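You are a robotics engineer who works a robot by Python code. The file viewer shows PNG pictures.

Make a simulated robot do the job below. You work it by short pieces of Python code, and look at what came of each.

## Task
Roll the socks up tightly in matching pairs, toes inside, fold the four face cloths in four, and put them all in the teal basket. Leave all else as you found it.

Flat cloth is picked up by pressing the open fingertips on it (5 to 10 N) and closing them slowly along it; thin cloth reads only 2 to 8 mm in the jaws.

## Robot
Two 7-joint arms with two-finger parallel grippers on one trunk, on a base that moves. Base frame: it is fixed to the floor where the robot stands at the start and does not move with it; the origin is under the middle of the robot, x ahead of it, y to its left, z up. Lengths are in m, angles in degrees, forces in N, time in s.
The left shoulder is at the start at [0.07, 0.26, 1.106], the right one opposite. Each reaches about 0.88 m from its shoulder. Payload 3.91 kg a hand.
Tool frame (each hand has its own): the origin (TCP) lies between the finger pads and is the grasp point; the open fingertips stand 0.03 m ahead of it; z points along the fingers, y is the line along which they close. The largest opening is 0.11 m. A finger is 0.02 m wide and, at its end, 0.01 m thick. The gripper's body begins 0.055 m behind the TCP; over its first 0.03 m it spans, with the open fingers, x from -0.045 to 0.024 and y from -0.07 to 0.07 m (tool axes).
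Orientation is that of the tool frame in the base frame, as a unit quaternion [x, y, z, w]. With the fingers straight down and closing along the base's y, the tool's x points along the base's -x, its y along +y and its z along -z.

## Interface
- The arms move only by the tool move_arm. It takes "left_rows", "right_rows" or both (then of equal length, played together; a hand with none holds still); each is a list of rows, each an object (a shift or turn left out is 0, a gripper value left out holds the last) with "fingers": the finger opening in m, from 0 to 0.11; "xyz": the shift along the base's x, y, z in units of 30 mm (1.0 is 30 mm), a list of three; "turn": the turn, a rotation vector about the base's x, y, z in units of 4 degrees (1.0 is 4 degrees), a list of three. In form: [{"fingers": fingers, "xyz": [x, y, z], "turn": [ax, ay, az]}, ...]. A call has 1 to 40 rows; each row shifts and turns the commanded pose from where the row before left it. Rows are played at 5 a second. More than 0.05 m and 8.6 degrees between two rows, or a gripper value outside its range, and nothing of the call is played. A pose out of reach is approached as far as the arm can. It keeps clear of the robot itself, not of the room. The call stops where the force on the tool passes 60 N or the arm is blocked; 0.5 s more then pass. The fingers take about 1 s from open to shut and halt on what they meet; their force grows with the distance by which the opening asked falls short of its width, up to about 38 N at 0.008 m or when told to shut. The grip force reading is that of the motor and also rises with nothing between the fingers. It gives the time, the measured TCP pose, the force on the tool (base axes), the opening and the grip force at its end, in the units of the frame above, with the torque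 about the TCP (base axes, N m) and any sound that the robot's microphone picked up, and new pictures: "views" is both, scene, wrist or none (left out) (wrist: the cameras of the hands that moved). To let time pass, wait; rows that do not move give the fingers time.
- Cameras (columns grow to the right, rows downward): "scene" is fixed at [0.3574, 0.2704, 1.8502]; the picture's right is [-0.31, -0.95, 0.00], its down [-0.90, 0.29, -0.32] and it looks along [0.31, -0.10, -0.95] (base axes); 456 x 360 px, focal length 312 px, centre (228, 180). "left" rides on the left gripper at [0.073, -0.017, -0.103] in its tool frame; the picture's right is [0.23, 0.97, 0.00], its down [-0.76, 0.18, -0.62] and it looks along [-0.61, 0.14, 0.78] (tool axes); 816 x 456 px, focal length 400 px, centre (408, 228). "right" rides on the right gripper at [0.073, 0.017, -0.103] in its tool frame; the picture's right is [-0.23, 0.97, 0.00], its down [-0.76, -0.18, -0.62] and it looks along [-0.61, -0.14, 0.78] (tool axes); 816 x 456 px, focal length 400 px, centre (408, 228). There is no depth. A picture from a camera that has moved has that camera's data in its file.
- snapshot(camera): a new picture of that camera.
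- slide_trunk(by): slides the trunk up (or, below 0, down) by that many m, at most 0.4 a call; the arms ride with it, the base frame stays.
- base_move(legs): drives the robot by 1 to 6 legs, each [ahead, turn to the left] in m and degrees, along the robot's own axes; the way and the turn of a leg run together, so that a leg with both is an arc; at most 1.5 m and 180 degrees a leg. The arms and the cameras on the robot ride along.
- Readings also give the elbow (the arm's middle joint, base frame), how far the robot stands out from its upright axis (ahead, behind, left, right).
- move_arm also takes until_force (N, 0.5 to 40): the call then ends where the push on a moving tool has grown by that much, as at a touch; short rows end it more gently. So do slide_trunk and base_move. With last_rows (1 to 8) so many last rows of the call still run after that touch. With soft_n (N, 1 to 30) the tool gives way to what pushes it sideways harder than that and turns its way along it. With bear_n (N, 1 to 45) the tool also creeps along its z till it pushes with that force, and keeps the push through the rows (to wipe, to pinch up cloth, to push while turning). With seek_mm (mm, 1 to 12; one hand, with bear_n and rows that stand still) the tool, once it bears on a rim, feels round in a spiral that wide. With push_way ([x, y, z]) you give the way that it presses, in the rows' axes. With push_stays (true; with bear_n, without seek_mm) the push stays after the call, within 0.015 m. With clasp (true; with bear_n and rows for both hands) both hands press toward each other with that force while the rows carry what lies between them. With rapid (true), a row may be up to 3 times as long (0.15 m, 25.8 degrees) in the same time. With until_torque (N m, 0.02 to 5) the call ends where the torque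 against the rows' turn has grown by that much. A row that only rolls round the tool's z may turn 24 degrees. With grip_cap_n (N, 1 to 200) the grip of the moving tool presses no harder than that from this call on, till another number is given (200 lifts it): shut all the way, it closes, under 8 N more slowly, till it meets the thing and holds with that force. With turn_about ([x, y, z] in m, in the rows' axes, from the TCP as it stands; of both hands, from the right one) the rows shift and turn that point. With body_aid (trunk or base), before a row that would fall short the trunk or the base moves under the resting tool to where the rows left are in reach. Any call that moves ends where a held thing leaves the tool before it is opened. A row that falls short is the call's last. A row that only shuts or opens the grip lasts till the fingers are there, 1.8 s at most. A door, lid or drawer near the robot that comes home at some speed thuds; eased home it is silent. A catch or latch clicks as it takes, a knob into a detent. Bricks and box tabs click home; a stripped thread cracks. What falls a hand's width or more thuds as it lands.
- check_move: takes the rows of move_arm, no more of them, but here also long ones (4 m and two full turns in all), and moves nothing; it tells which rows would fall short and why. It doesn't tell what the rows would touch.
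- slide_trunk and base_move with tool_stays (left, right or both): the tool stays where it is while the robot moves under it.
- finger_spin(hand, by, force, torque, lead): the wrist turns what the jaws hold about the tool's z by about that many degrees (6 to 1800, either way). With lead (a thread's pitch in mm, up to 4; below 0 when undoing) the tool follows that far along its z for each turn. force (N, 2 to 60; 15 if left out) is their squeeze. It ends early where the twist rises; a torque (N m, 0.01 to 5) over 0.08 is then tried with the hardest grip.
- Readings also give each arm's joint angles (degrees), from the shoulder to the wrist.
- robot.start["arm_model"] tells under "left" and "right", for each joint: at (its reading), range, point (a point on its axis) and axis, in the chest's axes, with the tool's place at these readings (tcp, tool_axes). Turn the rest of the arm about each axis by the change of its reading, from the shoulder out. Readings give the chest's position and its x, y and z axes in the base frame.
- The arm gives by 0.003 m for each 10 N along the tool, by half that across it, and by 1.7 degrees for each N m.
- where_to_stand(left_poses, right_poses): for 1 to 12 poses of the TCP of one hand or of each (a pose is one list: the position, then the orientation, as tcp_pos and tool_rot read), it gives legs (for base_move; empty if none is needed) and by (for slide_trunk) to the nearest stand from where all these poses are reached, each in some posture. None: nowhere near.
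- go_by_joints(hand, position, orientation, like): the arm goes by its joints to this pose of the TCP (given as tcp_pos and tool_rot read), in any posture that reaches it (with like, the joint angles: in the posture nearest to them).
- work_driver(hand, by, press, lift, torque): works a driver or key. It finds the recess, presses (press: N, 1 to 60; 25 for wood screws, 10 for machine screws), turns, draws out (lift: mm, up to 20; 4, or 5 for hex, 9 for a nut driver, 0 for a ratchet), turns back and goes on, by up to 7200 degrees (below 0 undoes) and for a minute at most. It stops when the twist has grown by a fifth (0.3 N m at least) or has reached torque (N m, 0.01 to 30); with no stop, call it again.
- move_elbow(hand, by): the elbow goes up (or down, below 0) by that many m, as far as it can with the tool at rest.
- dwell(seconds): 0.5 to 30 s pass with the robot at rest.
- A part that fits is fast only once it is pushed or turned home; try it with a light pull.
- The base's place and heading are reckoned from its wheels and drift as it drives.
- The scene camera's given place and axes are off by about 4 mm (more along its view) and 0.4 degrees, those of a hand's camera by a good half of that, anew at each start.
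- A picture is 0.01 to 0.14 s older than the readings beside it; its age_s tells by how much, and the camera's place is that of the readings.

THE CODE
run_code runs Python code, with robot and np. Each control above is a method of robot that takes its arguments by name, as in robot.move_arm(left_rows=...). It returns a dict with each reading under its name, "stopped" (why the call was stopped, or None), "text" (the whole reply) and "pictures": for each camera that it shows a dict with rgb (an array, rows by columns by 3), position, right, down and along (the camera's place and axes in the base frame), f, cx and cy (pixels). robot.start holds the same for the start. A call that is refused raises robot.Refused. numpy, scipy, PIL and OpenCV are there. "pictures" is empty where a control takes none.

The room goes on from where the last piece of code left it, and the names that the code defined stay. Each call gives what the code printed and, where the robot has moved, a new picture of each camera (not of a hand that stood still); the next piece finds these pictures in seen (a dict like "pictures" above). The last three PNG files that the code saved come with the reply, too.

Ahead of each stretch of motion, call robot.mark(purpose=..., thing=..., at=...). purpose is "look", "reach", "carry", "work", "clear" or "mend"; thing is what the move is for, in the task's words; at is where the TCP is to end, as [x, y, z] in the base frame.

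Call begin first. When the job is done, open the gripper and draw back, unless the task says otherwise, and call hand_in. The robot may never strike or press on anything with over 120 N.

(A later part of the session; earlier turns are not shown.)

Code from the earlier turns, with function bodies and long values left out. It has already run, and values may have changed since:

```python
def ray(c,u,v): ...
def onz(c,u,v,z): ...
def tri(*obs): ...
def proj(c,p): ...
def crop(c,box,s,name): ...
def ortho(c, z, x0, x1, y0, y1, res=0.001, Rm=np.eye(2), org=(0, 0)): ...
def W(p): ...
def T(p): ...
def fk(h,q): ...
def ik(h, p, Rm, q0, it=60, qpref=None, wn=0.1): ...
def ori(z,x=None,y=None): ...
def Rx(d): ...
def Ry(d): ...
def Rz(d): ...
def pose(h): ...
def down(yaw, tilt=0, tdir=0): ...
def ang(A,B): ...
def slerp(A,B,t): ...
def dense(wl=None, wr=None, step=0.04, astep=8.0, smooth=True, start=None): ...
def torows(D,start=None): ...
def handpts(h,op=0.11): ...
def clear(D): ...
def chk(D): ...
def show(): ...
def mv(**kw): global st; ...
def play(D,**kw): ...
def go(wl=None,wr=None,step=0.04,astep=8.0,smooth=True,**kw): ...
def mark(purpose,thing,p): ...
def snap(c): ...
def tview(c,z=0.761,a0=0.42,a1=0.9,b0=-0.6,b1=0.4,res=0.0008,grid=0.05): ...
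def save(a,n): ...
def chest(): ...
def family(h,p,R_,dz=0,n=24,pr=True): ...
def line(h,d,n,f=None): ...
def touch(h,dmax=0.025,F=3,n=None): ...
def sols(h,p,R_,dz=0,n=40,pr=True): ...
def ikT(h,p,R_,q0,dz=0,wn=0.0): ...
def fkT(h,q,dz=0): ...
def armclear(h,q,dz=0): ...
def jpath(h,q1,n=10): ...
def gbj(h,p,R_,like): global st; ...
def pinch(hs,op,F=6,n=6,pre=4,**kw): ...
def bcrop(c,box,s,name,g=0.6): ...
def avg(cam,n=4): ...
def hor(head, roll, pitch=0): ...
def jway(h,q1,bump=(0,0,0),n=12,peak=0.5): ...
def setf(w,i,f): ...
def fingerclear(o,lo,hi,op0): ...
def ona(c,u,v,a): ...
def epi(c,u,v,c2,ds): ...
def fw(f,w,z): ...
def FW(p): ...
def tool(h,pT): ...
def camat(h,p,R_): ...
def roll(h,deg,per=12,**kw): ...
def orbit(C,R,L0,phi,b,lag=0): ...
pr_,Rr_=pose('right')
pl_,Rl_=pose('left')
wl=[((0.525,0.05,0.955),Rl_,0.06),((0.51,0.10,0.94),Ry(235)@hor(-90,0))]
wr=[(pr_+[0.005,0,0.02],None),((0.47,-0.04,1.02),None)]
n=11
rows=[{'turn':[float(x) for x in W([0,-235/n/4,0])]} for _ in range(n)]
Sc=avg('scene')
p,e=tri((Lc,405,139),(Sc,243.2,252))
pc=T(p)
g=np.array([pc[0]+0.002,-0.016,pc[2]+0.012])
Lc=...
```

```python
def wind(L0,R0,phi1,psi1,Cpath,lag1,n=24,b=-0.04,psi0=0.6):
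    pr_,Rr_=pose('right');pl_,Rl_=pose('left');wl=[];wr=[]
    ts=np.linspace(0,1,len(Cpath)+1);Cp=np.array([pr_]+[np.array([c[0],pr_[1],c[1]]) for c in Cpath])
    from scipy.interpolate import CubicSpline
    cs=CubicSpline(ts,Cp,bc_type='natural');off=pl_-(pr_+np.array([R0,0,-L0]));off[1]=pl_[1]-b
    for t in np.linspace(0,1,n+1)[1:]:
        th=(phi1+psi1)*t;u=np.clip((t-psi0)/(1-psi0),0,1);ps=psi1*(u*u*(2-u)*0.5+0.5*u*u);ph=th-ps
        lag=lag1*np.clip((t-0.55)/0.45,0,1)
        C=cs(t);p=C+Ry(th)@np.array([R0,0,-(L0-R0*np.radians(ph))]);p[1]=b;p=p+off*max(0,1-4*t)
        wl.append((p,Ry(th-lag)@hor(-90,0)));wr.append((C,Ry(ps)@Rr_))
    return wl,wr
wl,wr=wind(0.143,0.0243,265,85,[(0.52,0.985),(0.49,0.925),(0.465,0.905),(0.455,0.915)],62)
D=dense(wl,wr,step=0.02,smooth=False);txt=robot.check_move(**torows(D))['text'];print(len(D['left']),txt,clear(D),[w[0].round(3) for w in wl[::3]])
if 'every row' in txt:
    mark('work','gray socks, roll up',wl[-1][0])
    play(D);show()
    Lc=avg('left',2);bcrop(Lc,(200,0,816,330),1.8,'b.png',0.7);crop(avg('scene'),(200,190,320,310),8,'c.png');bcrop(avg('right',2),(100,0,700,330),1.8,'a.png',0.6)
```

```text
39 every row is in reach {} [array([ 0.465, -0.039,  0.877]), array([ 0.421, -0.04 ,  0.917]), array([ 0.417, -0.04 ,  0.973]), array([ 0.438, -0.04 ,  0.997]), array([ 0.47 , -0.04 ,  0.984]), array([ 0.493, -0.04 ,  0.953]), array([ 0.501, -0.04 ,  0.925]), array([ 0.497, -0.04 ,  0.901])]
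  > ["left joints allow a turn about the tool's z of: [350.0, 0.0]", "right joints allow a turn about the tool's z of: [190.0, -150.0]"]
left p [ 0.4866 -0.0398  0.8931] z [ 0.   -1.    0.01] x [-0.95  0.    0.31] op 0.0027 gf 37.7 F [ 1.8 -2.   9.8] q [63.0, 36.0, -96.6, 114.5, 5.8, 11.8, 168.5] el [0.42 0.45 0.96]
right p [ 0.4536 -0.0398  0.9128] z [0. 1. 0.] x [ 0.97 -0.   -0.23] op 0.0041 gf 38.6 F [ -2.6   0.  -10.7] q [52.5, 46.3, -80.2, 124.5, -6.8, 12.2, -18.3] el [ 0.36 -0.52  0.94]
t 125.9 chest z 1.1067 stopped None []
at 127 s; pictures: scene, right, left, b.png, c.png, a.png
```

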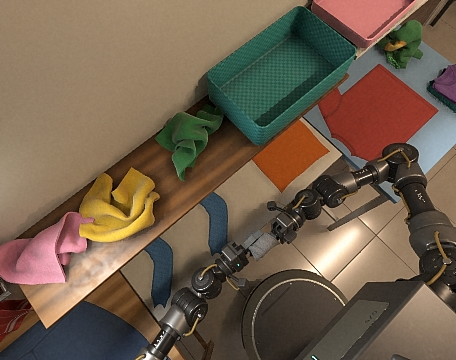

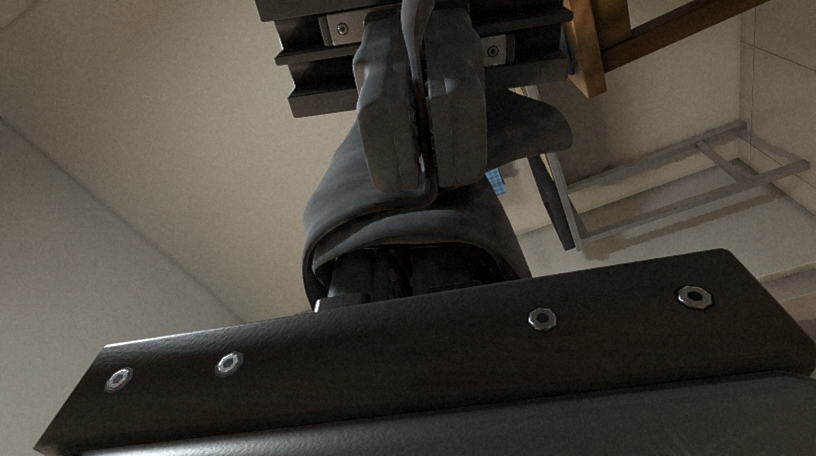

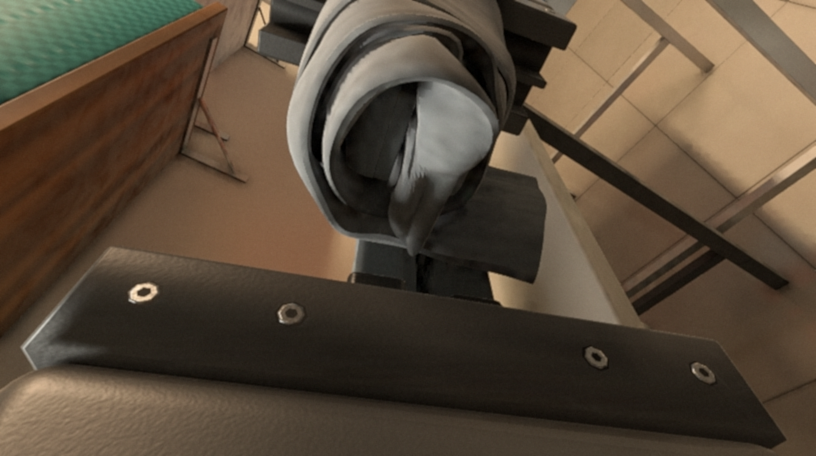

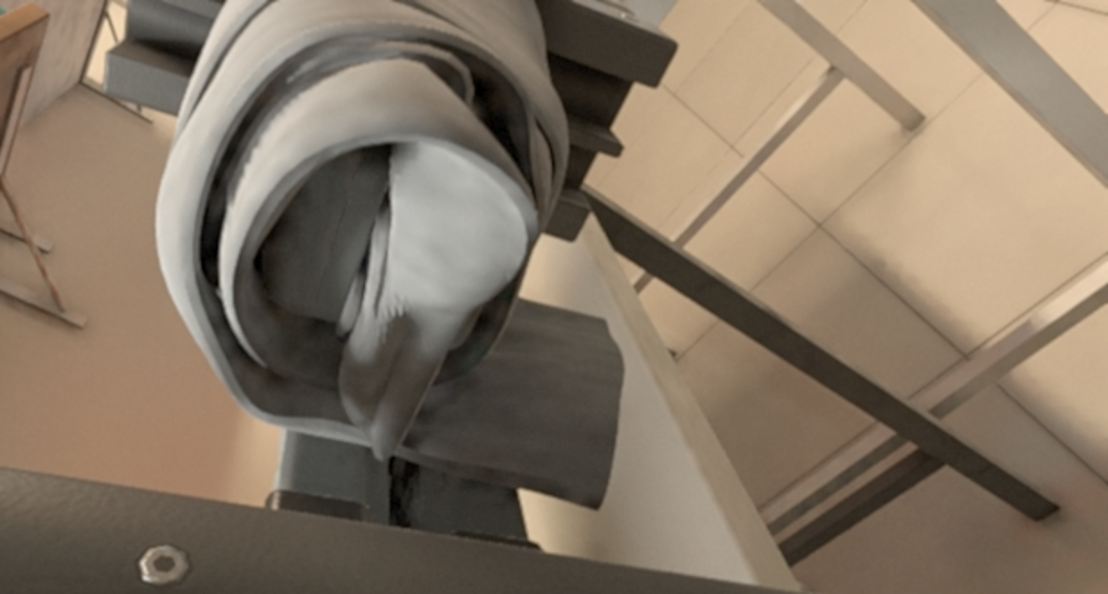

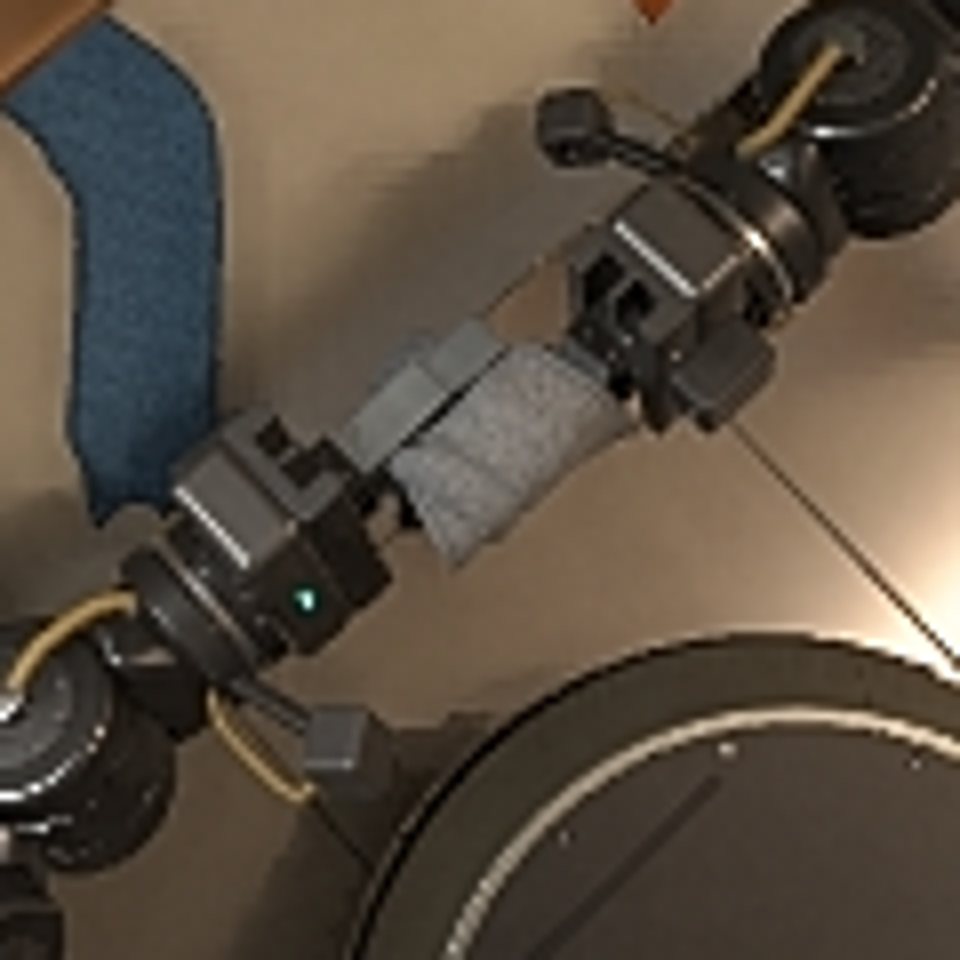

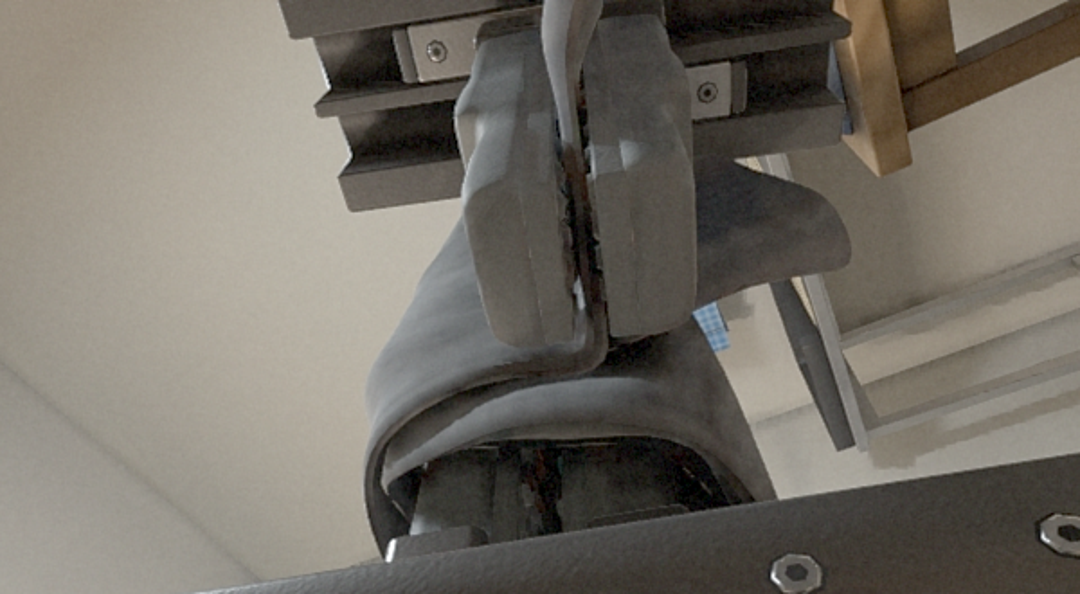

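```python
roll('right',32,8);show()
pl_,Rl_=pose('left')
go(wl=[(pl_+[0.002,0,0],None,0.016),(pl_+[0.006,0,-0.001],None,0.02),(pl_+[0.025,0,-0.012],None,0.02),(pl_+[0.04,0.01,-0.02],None,0.02)],step=0.01,smooth=False);show()
Lc=avg('left',2);bcrop(Lc,(200,0,816,330),1.8,'b.png',0.7);crop(avg('scene'),(200,190,320,310),8,'c.png');bcrop(avg('right',2),(100,0,700,330),1.8,'a.png',0.6)
```

```text
> ["right joints allow a turn about the tool's z of: [160.0, -180.0]"]
left p [ 0.485  -0.0401  0.8896] z [-0. -1.  0.] x [-0.95  0.    0.31] op 0.0027 gf 38.0 F [ 1.4 -2.1  2.3] q [62.9, 36.0, -96.8, 114.5, 5.6, 11.6, 168.0] el [0.42 0.45 0.96]
right p [ 0.4544 -0.0405  0.915 ] z [-0.  1.  0.] x [ 0.71  0.01 -0.71] op 0.0041 gf 38.0 F [-2.1  0.2 -3.6] q [51.2, 46.2, -77.6, 124.5, -8.6, 12.5, 13.5] el [ 0.36 -0.52  0.93]
t 131.2 chest z 1.1067 stopped None []
  > ["left joints allow a turn about the tool's z of: [350.0, -10.0]"]
left p [ 0.5241 -0.03    0.8693] z [ 0. -1. -0.] x [-0.95 -0.    0.31] op 0.0197 gf 0.0 F [-0.8 -1.7  0.7] q [63.0, 34.9, -97.0, 105.4, 6.1, 19.7, 169.1] el [0.42 0.44 0.95]
right p [ 0.455  -0.0402  0.9149] z [-0.  1.  0.] x [ 0.71  0.   -0.71] op 0.0041 gf 37.9 F [ 0.5 -0.3 -1.7] q [51.3, 46.1, -77.6, 124.3, -8.7, 12.5, 13.3] el [ 0.36 -0.52  0.94]
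t 132.8 chest z 1.1073 stopped None []
at 134 s; pictures: scene, right, left, b.png, c.png, a.png
```

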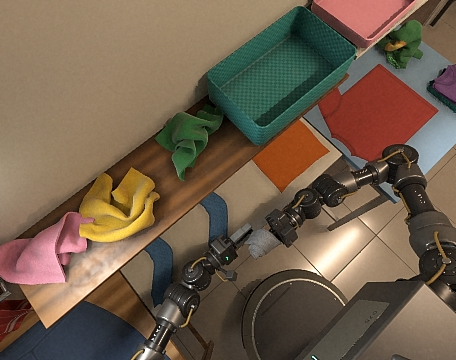

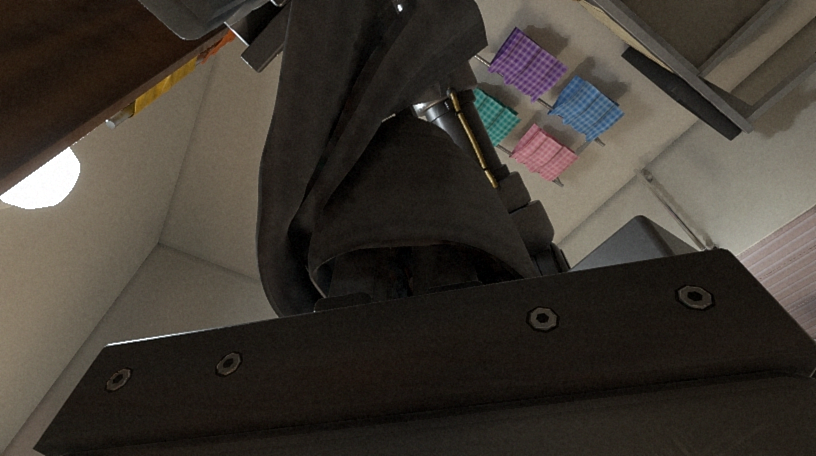

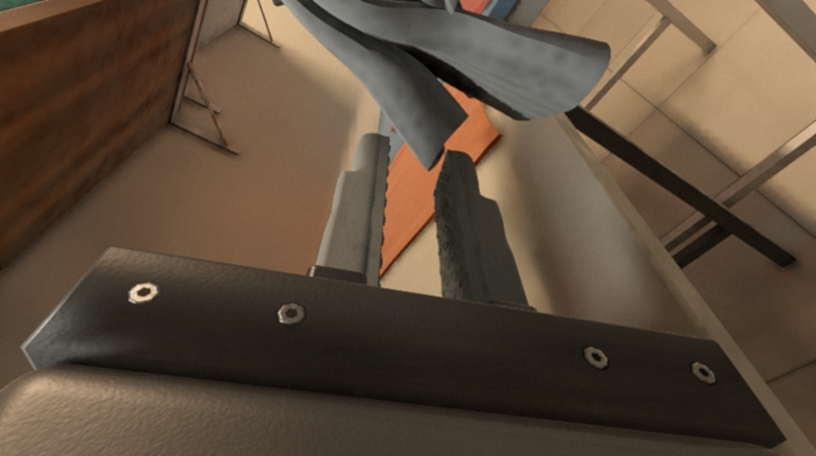

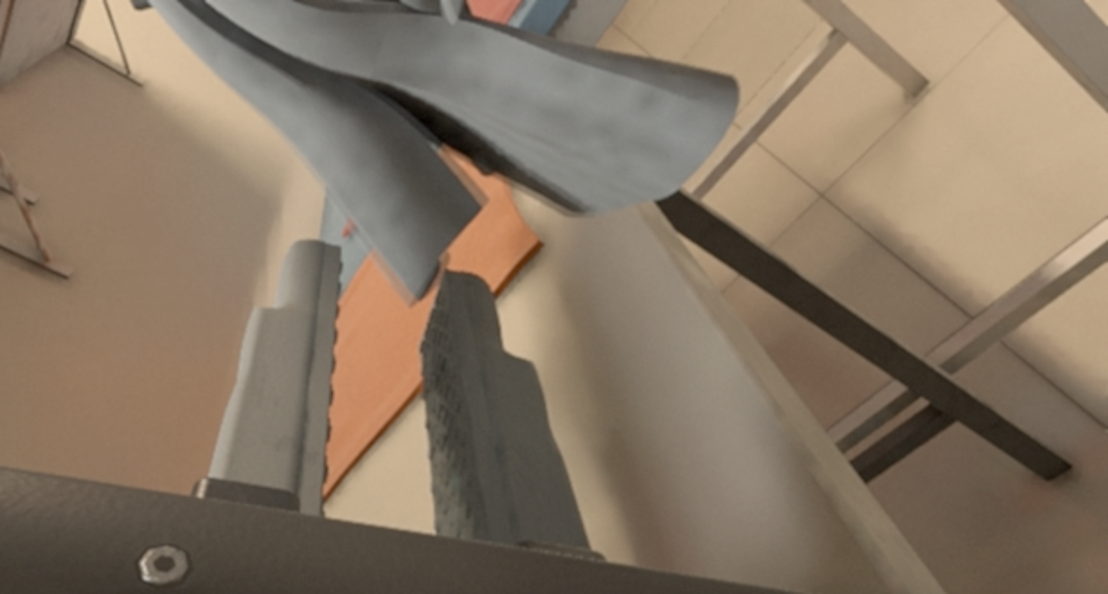

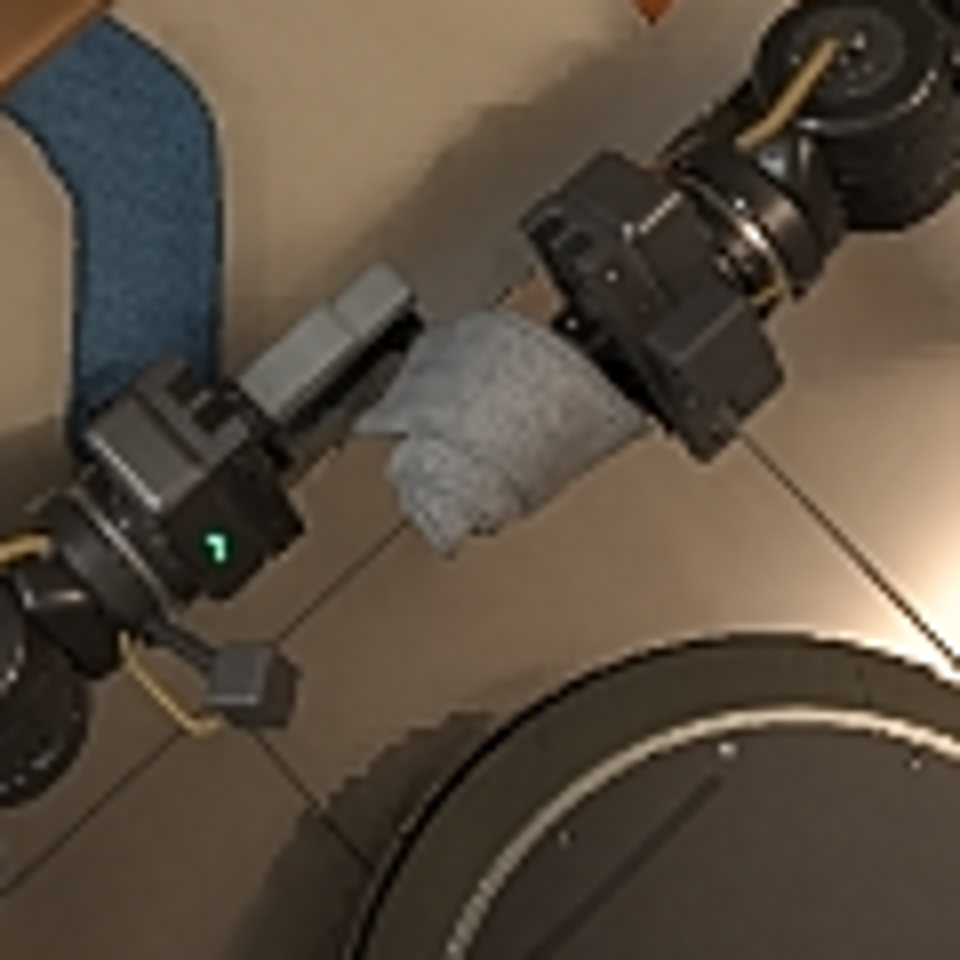

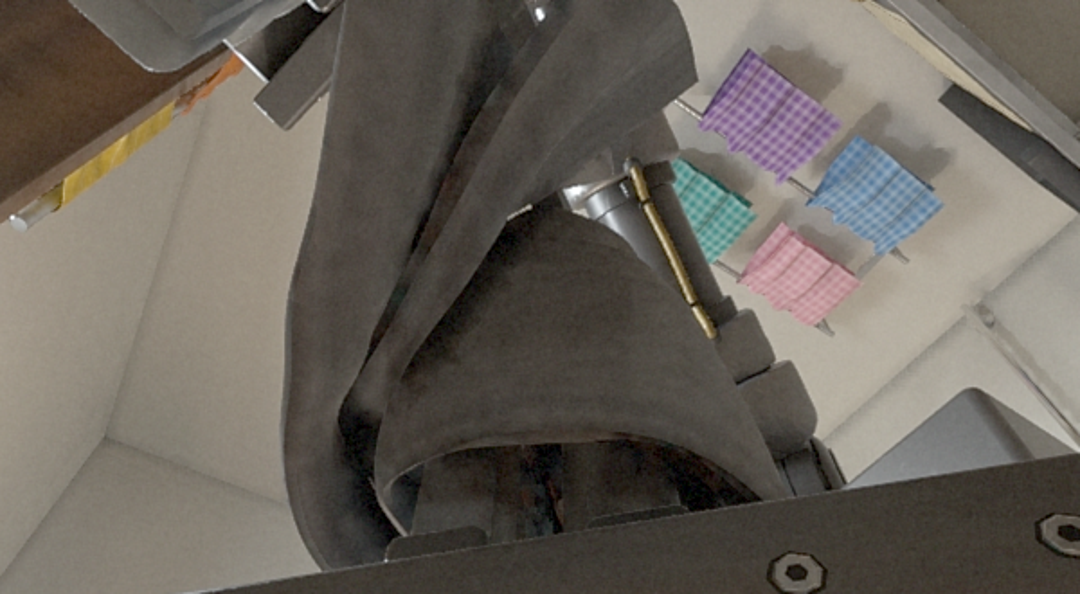

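```python
RLG=hor(-90,-180,55)
print(RLG.round(2))
gp=np.array([0.458,-0.028,0.923]);pre=gp-0.075*RLG[:,2]
wl=[((0.53,0.04,0.885),hor(-90,-275,8),0.06),((0.50,0.06,0.95),hor(-90,-230,30),0.10),(pre,RLG)]
D=dense(wl,None,step=0.03);txt=robot.check_move(**torows(D))['text'];print(len(D['left']),txt,clear(D))
if 'every row' in txt:
    mark('reach','gray sock roll',gp)
    play(D);show()
    Lc=avg('left',2);bcrop(Lc,(150,0,700,330),2,'b.png',0.7);crop(avg('scene'),(200,190,320,310),8,'c.png')
```

```text
[[-0.    1.    0.  ]
 [ 0.82  0.   -0.57]
 [-0.57  0.   -0.82]]
16 every row is in reach {}
  > ["left joints allow a turn about the tool's z of: [280.0, -60.0]"]
left p [0.458  0.016  0.9839] z [ 0.   -0.57 -0.82] x [ 0.    0.82 -0.57] op 0.1 gf 0.0 F [-1.1 -0.8 -0.2] q [116.5, 27.8, -104.8, 129.8, -39.0, 7.3, 108.5] el [0.44 0.4  1.26]
right p [ 0.4551 -0.0399  0.9149] z [-0.  1.  0.] x [ 0.71  0.   -0.71] op 0.0041 gf 37.8 F [ 0.1 -0.3 -1.7] q [51.2, 46.1, -77.6, 124.3, -8.6, 12.5, 13.3] el [ 0.36 -0.52  0.94]
t 137.5 chest z 1.1075 stopped None []
at 138 s; pictures: scene, left, b.png, c.png
```

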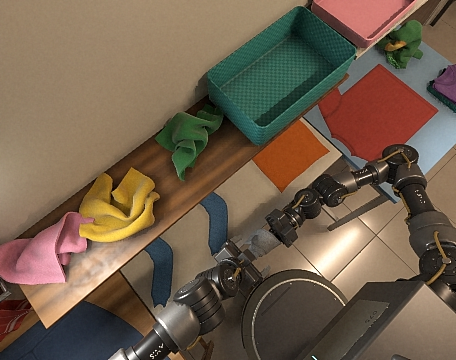

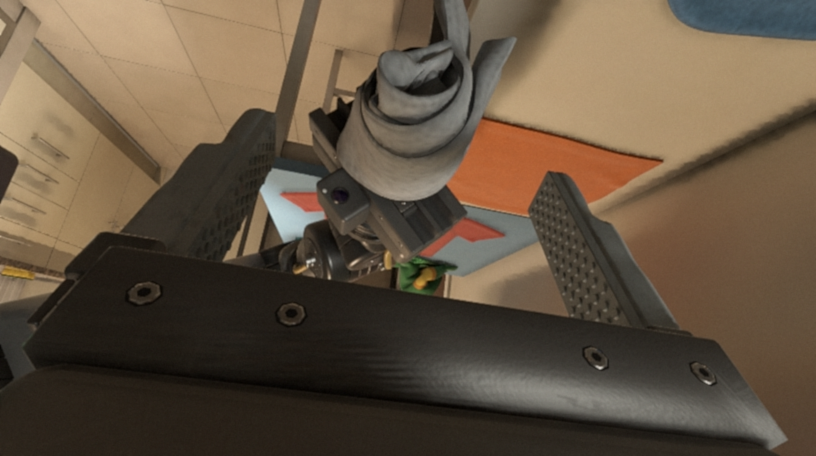

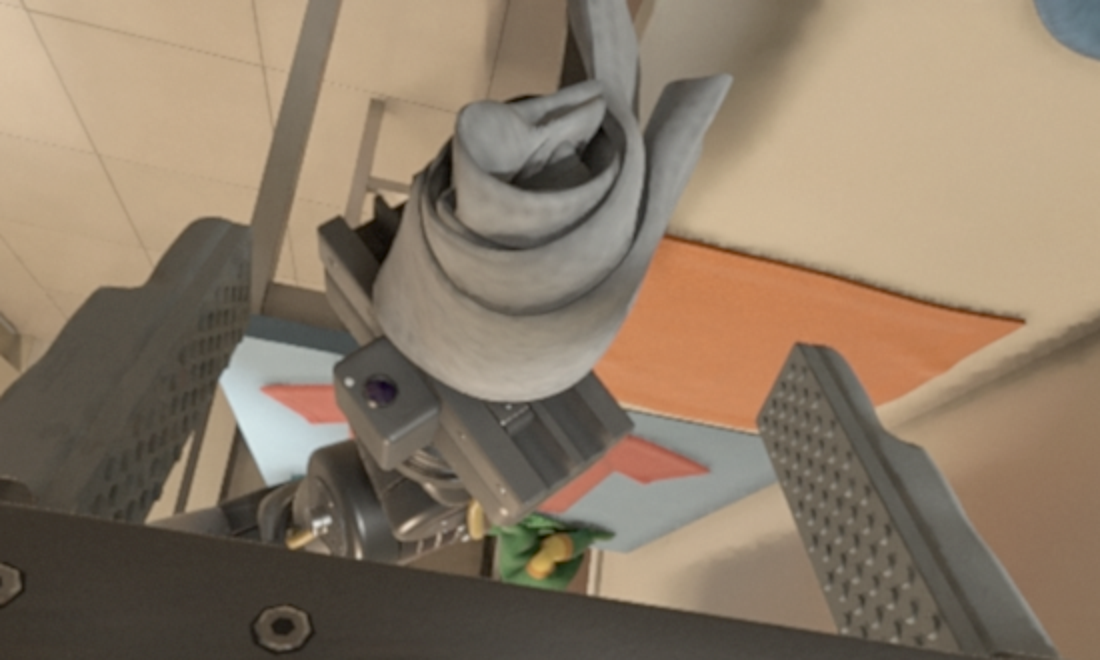

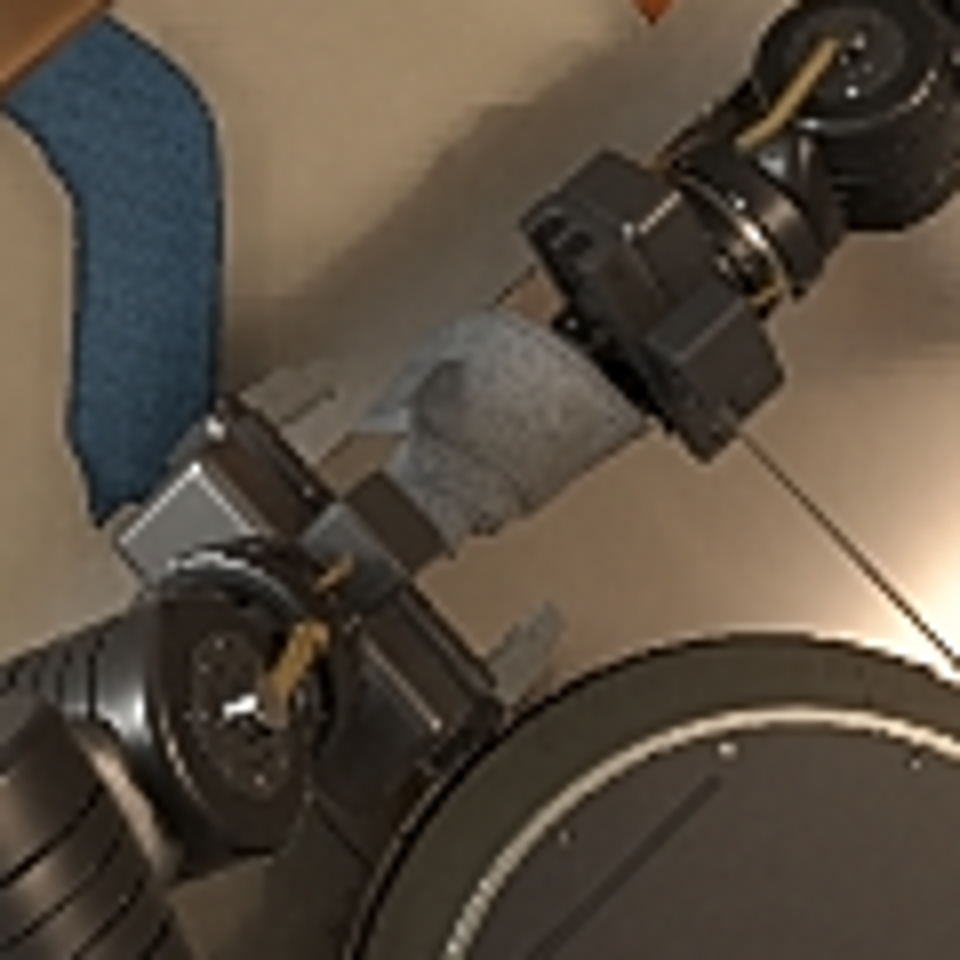

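```python
gp=np.array([0.458,-0.032,0.921])
go(wl=[(gp,RLG)],step=0.02)
mv(left_rows=[{'fingers':0.075},{'fingers':0.055},{'fingers':0.04},{'fingers':0.03},{'fingers':0.03}],grip_cap_n=2.5);show()
Lc=avg('left',2);bcrop(Lc,(150,0,700,330),2,'b.png',0.7);crop(avg('scene'),(200,190,320,310),8,'c.png');bcrop(avg('right',2),(100,0,700,330),1.8,'a.png',0.5)
```

```text
> ["left joints allow a turn about the tool's z of: [280.0, -60.0]"]
  > ["left joints allow a turn about the tool's z of: [280.0, -60.0]"]
left p [ 0.4578 -0.033   0.9209] z [-0.01 -0.57 -0.82] x [ 0.    0.82 -0.57] op 0.052 gf 3.4 F [-3.1 -1.8  0.8] q [108.3, 18.6, -107.8, 125.5, -36.8, -2.2, 106.8] el [0.48 0.34 1.21]
right p [ 0.4555 -0.0403  0.9149] z [-0.  1.  0.] x [ 0.71  0.01 -0.71] op 0.0041 gf 38.3 F [ 2.6 -0.  -2.1] q [51.3, 46.1, -77.6, 124.2, -8.7, 12.6, 13.3] el [ 0.36 -0.52  0.94]
t 143.2 chest z 1.107 stopped None []
at 143 s; pictures: scene, left, b.png, c.png, a.png
```

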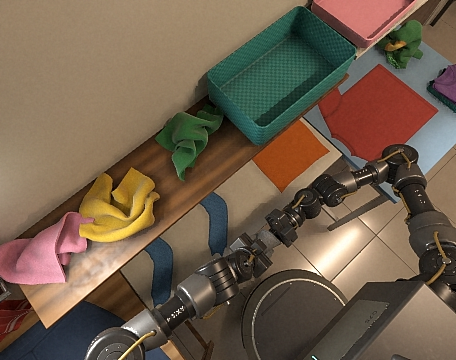

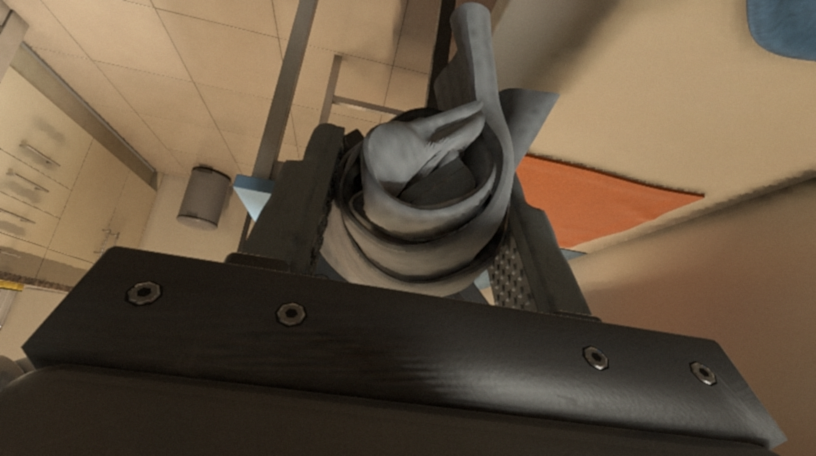

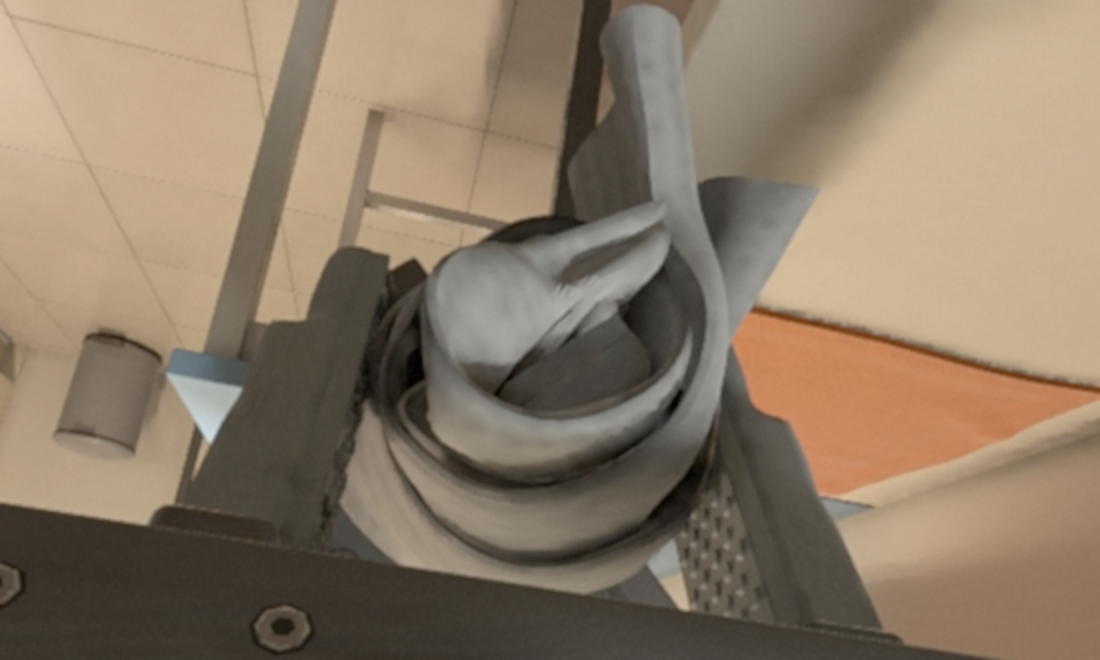

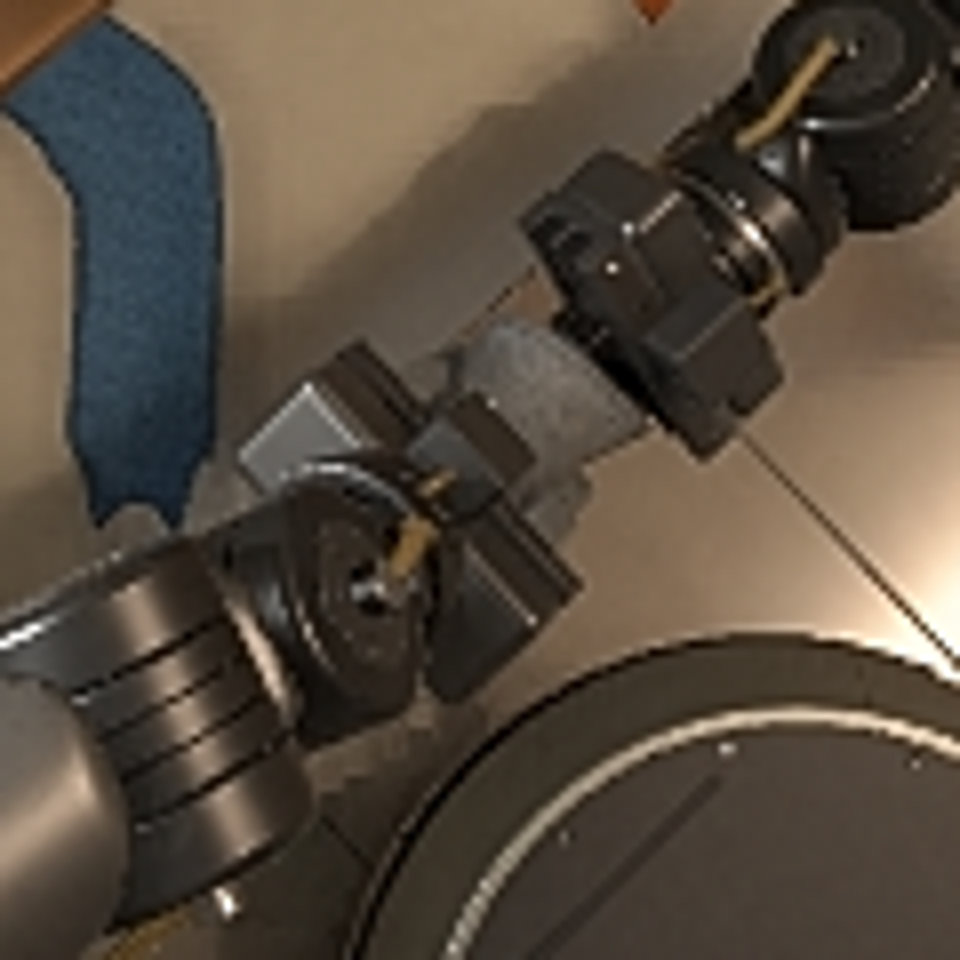

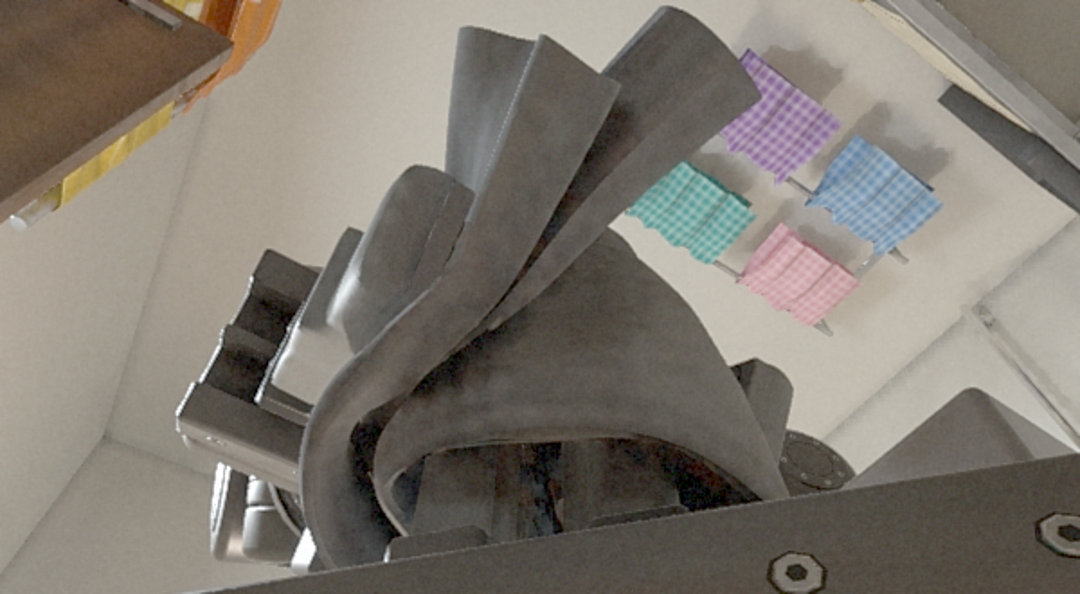

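```python
mv(left_rows=line('left',(-0.003,0,0),2,0.03)+[{}],right_rows=[{'fingers':0.009},{},{}]);show()
mark('clear','gray sock roll',(0.455,-0.14,0.915))
mv(right_rows=line('right',(0,-0.025,0),5));show()
Lc=avg('left',2);bcrop(Lc,(150,0,700,330),2,'b.png',0.7);crop(avg('scene'),(200,190,320,310),8,'c.png');bcrop(avg('right',2),(100,0,700,330),1.8,'a.png',0.5)
```

```text
> ["left joints allow a turn about the tool's z of: [280.0, -60.0]", "right joints allow a turn about the tool's z of: [160.0, -180.0]"]
left p [ 0.456  -0.0325  0.921 ] z [-0.   -0.57 -0.82] x [ 0.    0.82 -0.57] op 0.0527 gf 5.5 F [ 0.6 -0.9  0.1] q [108.4, 18.6, -107.7, 125.9, -37.0, -2.5, 107.2] el [0.48 0.34 1.21]
right p [ 0.4544 -0.0398  0.9153] z [-0.01  1.    0.  ] x [ 0.71  0.01 -0.7 ] op 0.0075 gf 0.1 F [-0.7 -0.7  0.7] q [51.3, 46.0, -77.6, 124.4, -8.7, 12.5, 13.2] el [ 0.36 -0.52  0.93]
t 144.1 chest z 1.107 stopped None []
  > ["right joints allow a turn about the tool's z of: [160.0, -180.0]"]
left p [ 0.4559 -0.0329  0.9216] z [-0.   -0.57 -0.82] x [-0.    0.82 -0.57] op 0.0483 gf 3.6 F [ 2.1 -3.1 -0.1] q [108.3, 18.6, -107.7, 126.0, -36.9, -2.9, 107.2] el [0.48 0.34 1.21]
right p [ 0.4546 -0.0647  0.9143] z [-0.01  1.    0.  ] x [ 0.71  0.01 -0.71] op 0.0075 gf 0.1 F [-2.5  1.8 -1. ] q [51.6, 50.0, -78.4, 124.5, -7.8, 16.3, 13.3] el [ 0.34 -0.54  0.95]
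t 146.0 chest z 1.1078 stopped None []
at 146 s; pictures: scene, right, left, b.png, c.png, a.png
```

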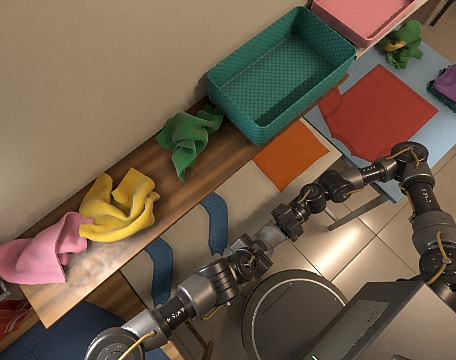

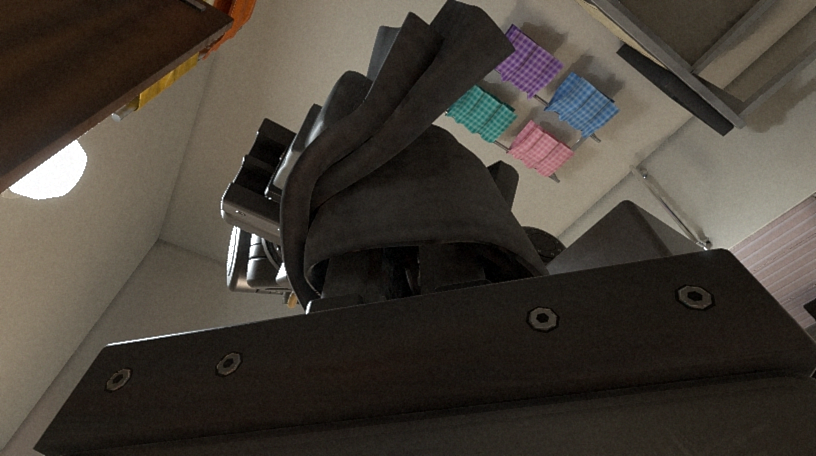

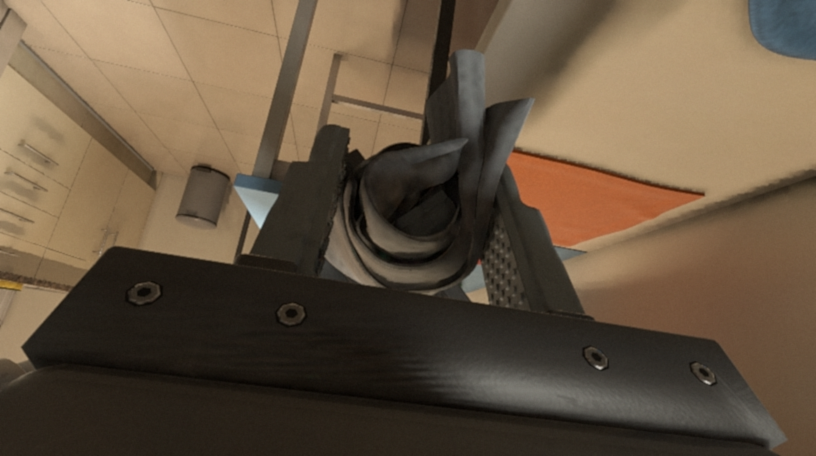

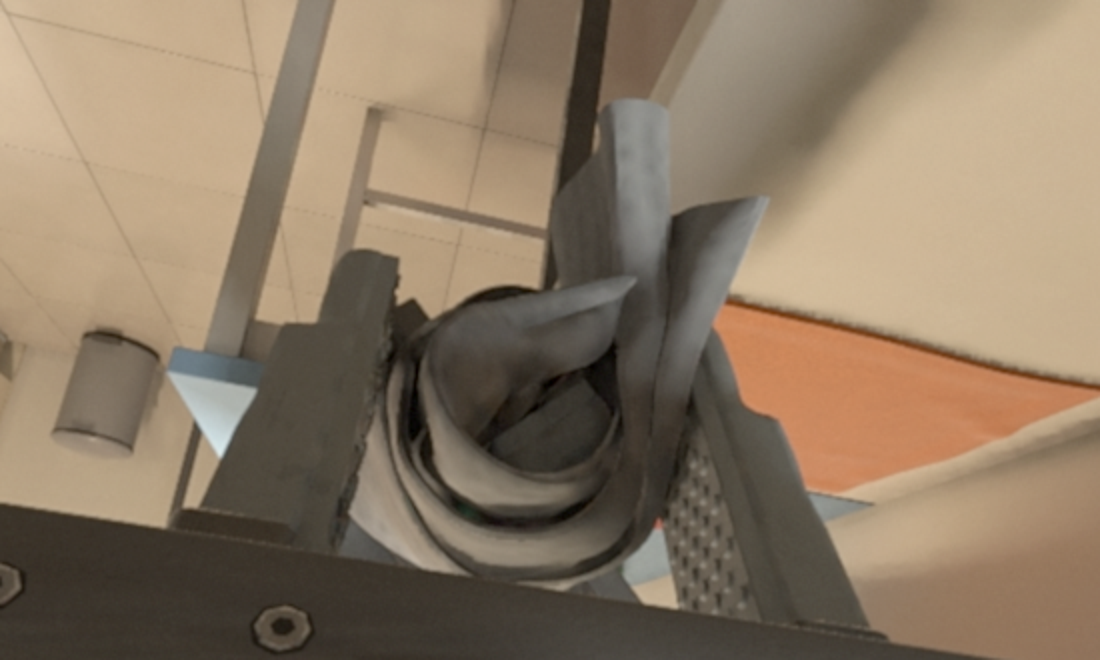

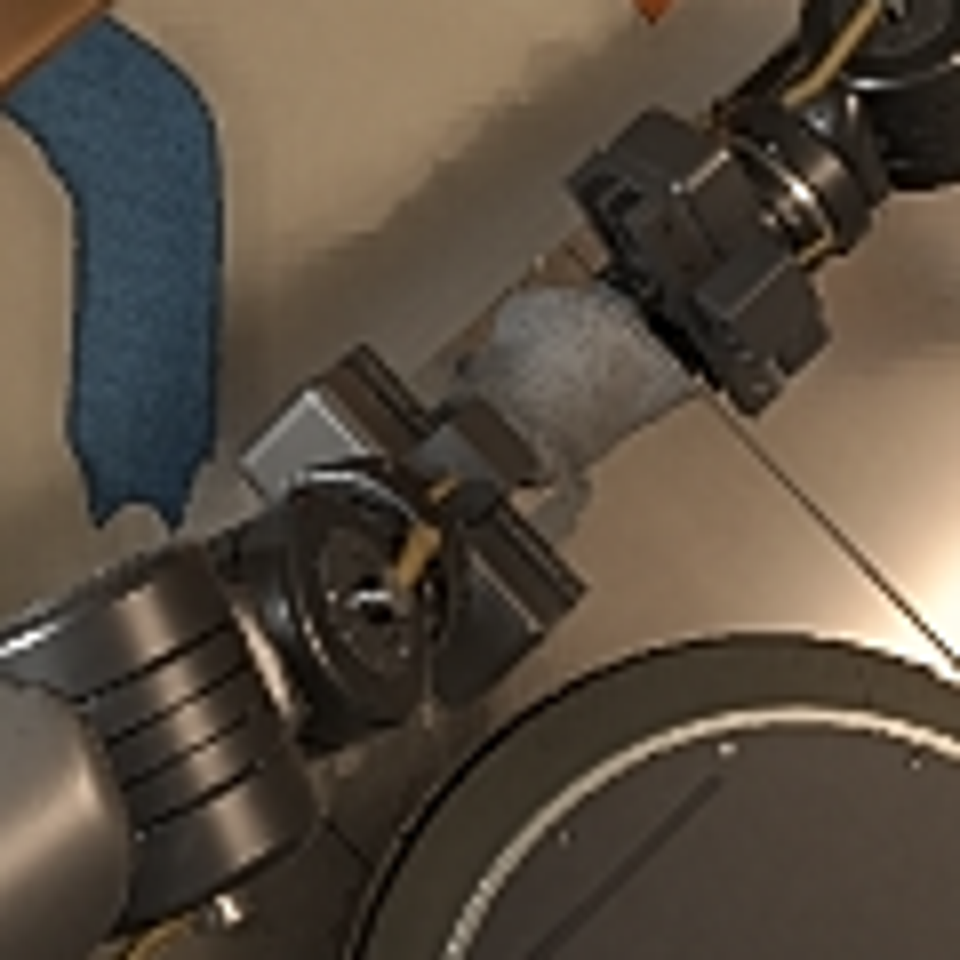

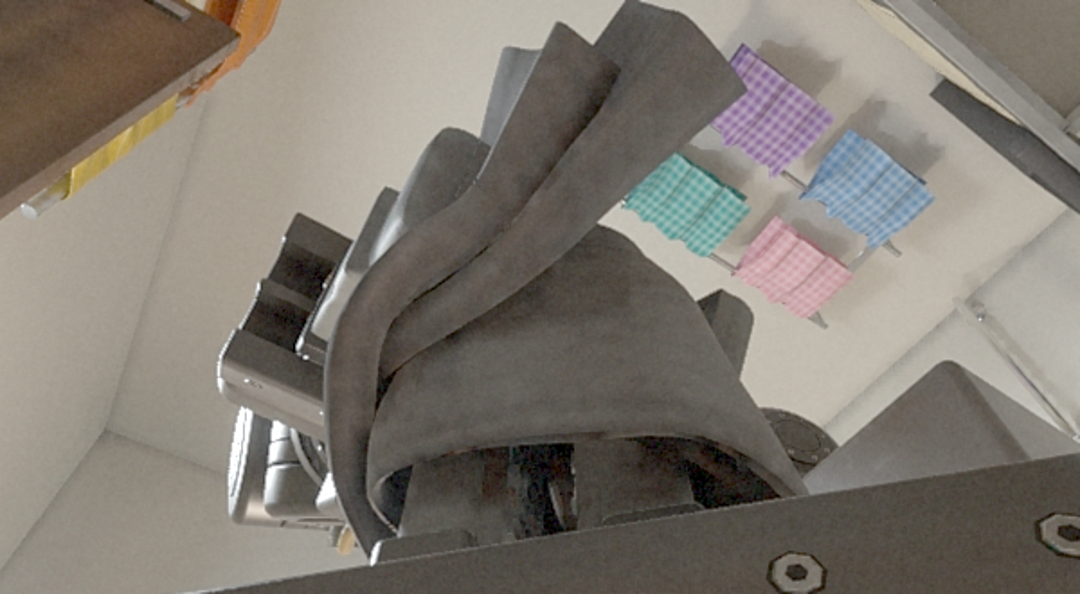

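```python
mark('mend','gray sock roll',(0.455,-0.08,0.915))
p,R_=pose('right');z=W(R_[:,2])
mv(right_rows=[{'turn':[float(x) for x in z*11/4],'xyz':[float(x) for x in W([0,0.002,0])/0.03]} for _ in range(5)]+[{}]);show()
bcrop(avg('left',2),(150,0,700,330),1.8,'a.png',0.7)
mv(right_rows=line('right',(0,-0.018,0),4));show()
bcrop(avg('left',2),(150,0,700,330),1.8,'b.png',0.7);bcrop(avg('right',2),(100,0,700,330),1.8,'c.png',0.5)
```

```text
> ["right joints allow a turn about the tool's z of: [100.0, -240.0]"]
left p [ 0.4558 -0.0314  0.9205] z [-0.01 -0.57 -0.82] x [-0.    0.82 -0.57] op 0.0486 gf 3.3 F [1.9 0.8 0.1] q [108.3, 18.7, -107.8, 126.1, -37.1, -2.7, 107.4] el [0.48 0.34 1.21]
right p [ 0.4546 -0.0569  0.9157] z [-0.01  1.    0.  ] x [-0.16 -0.   -0.99] op 0.0075 gf 0.1 F [-2.4 -2.7  1.5] q [50.6, 48.6, -76.2, 124.6, -9.7, 15.0, 67.9] el [ 0.35 -0.54  0.94]
t 147.7 chest z 1.1073 stopped None []
  > ["right joints allow a turn about the tool's z of: [100.0, -240.0]"]
left p [ 0.4558 -0.0325  0.9211] z [-0.   -0.57 -0.82] x [-0.    0.82 -0.57] op 0.0442 gf 2.3 F [ 1.8 -2.4  0.1] q [108.3, 18.6, -107.7, 126.1, -36.9, -2.9, 107.3] el [0.48 0.34 1.21]
right p [ 0.454  -0.0728  0.9148] z [-0.01  1.   -0.  ] x [-0.17 -0.   -0.99] op 0.0082 gf 0.0 F [-2.   1.3 -1.3] q [50.2, 51.0, -75.8, 124.7, -9.7, 17.4, 68.1] el [ 0.34 -0.55  0.95]
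t 149.6 chest z 1.1072 stopped None []
at 150 s; pictures: scene, right, left, a.png, b.png, c.png
```

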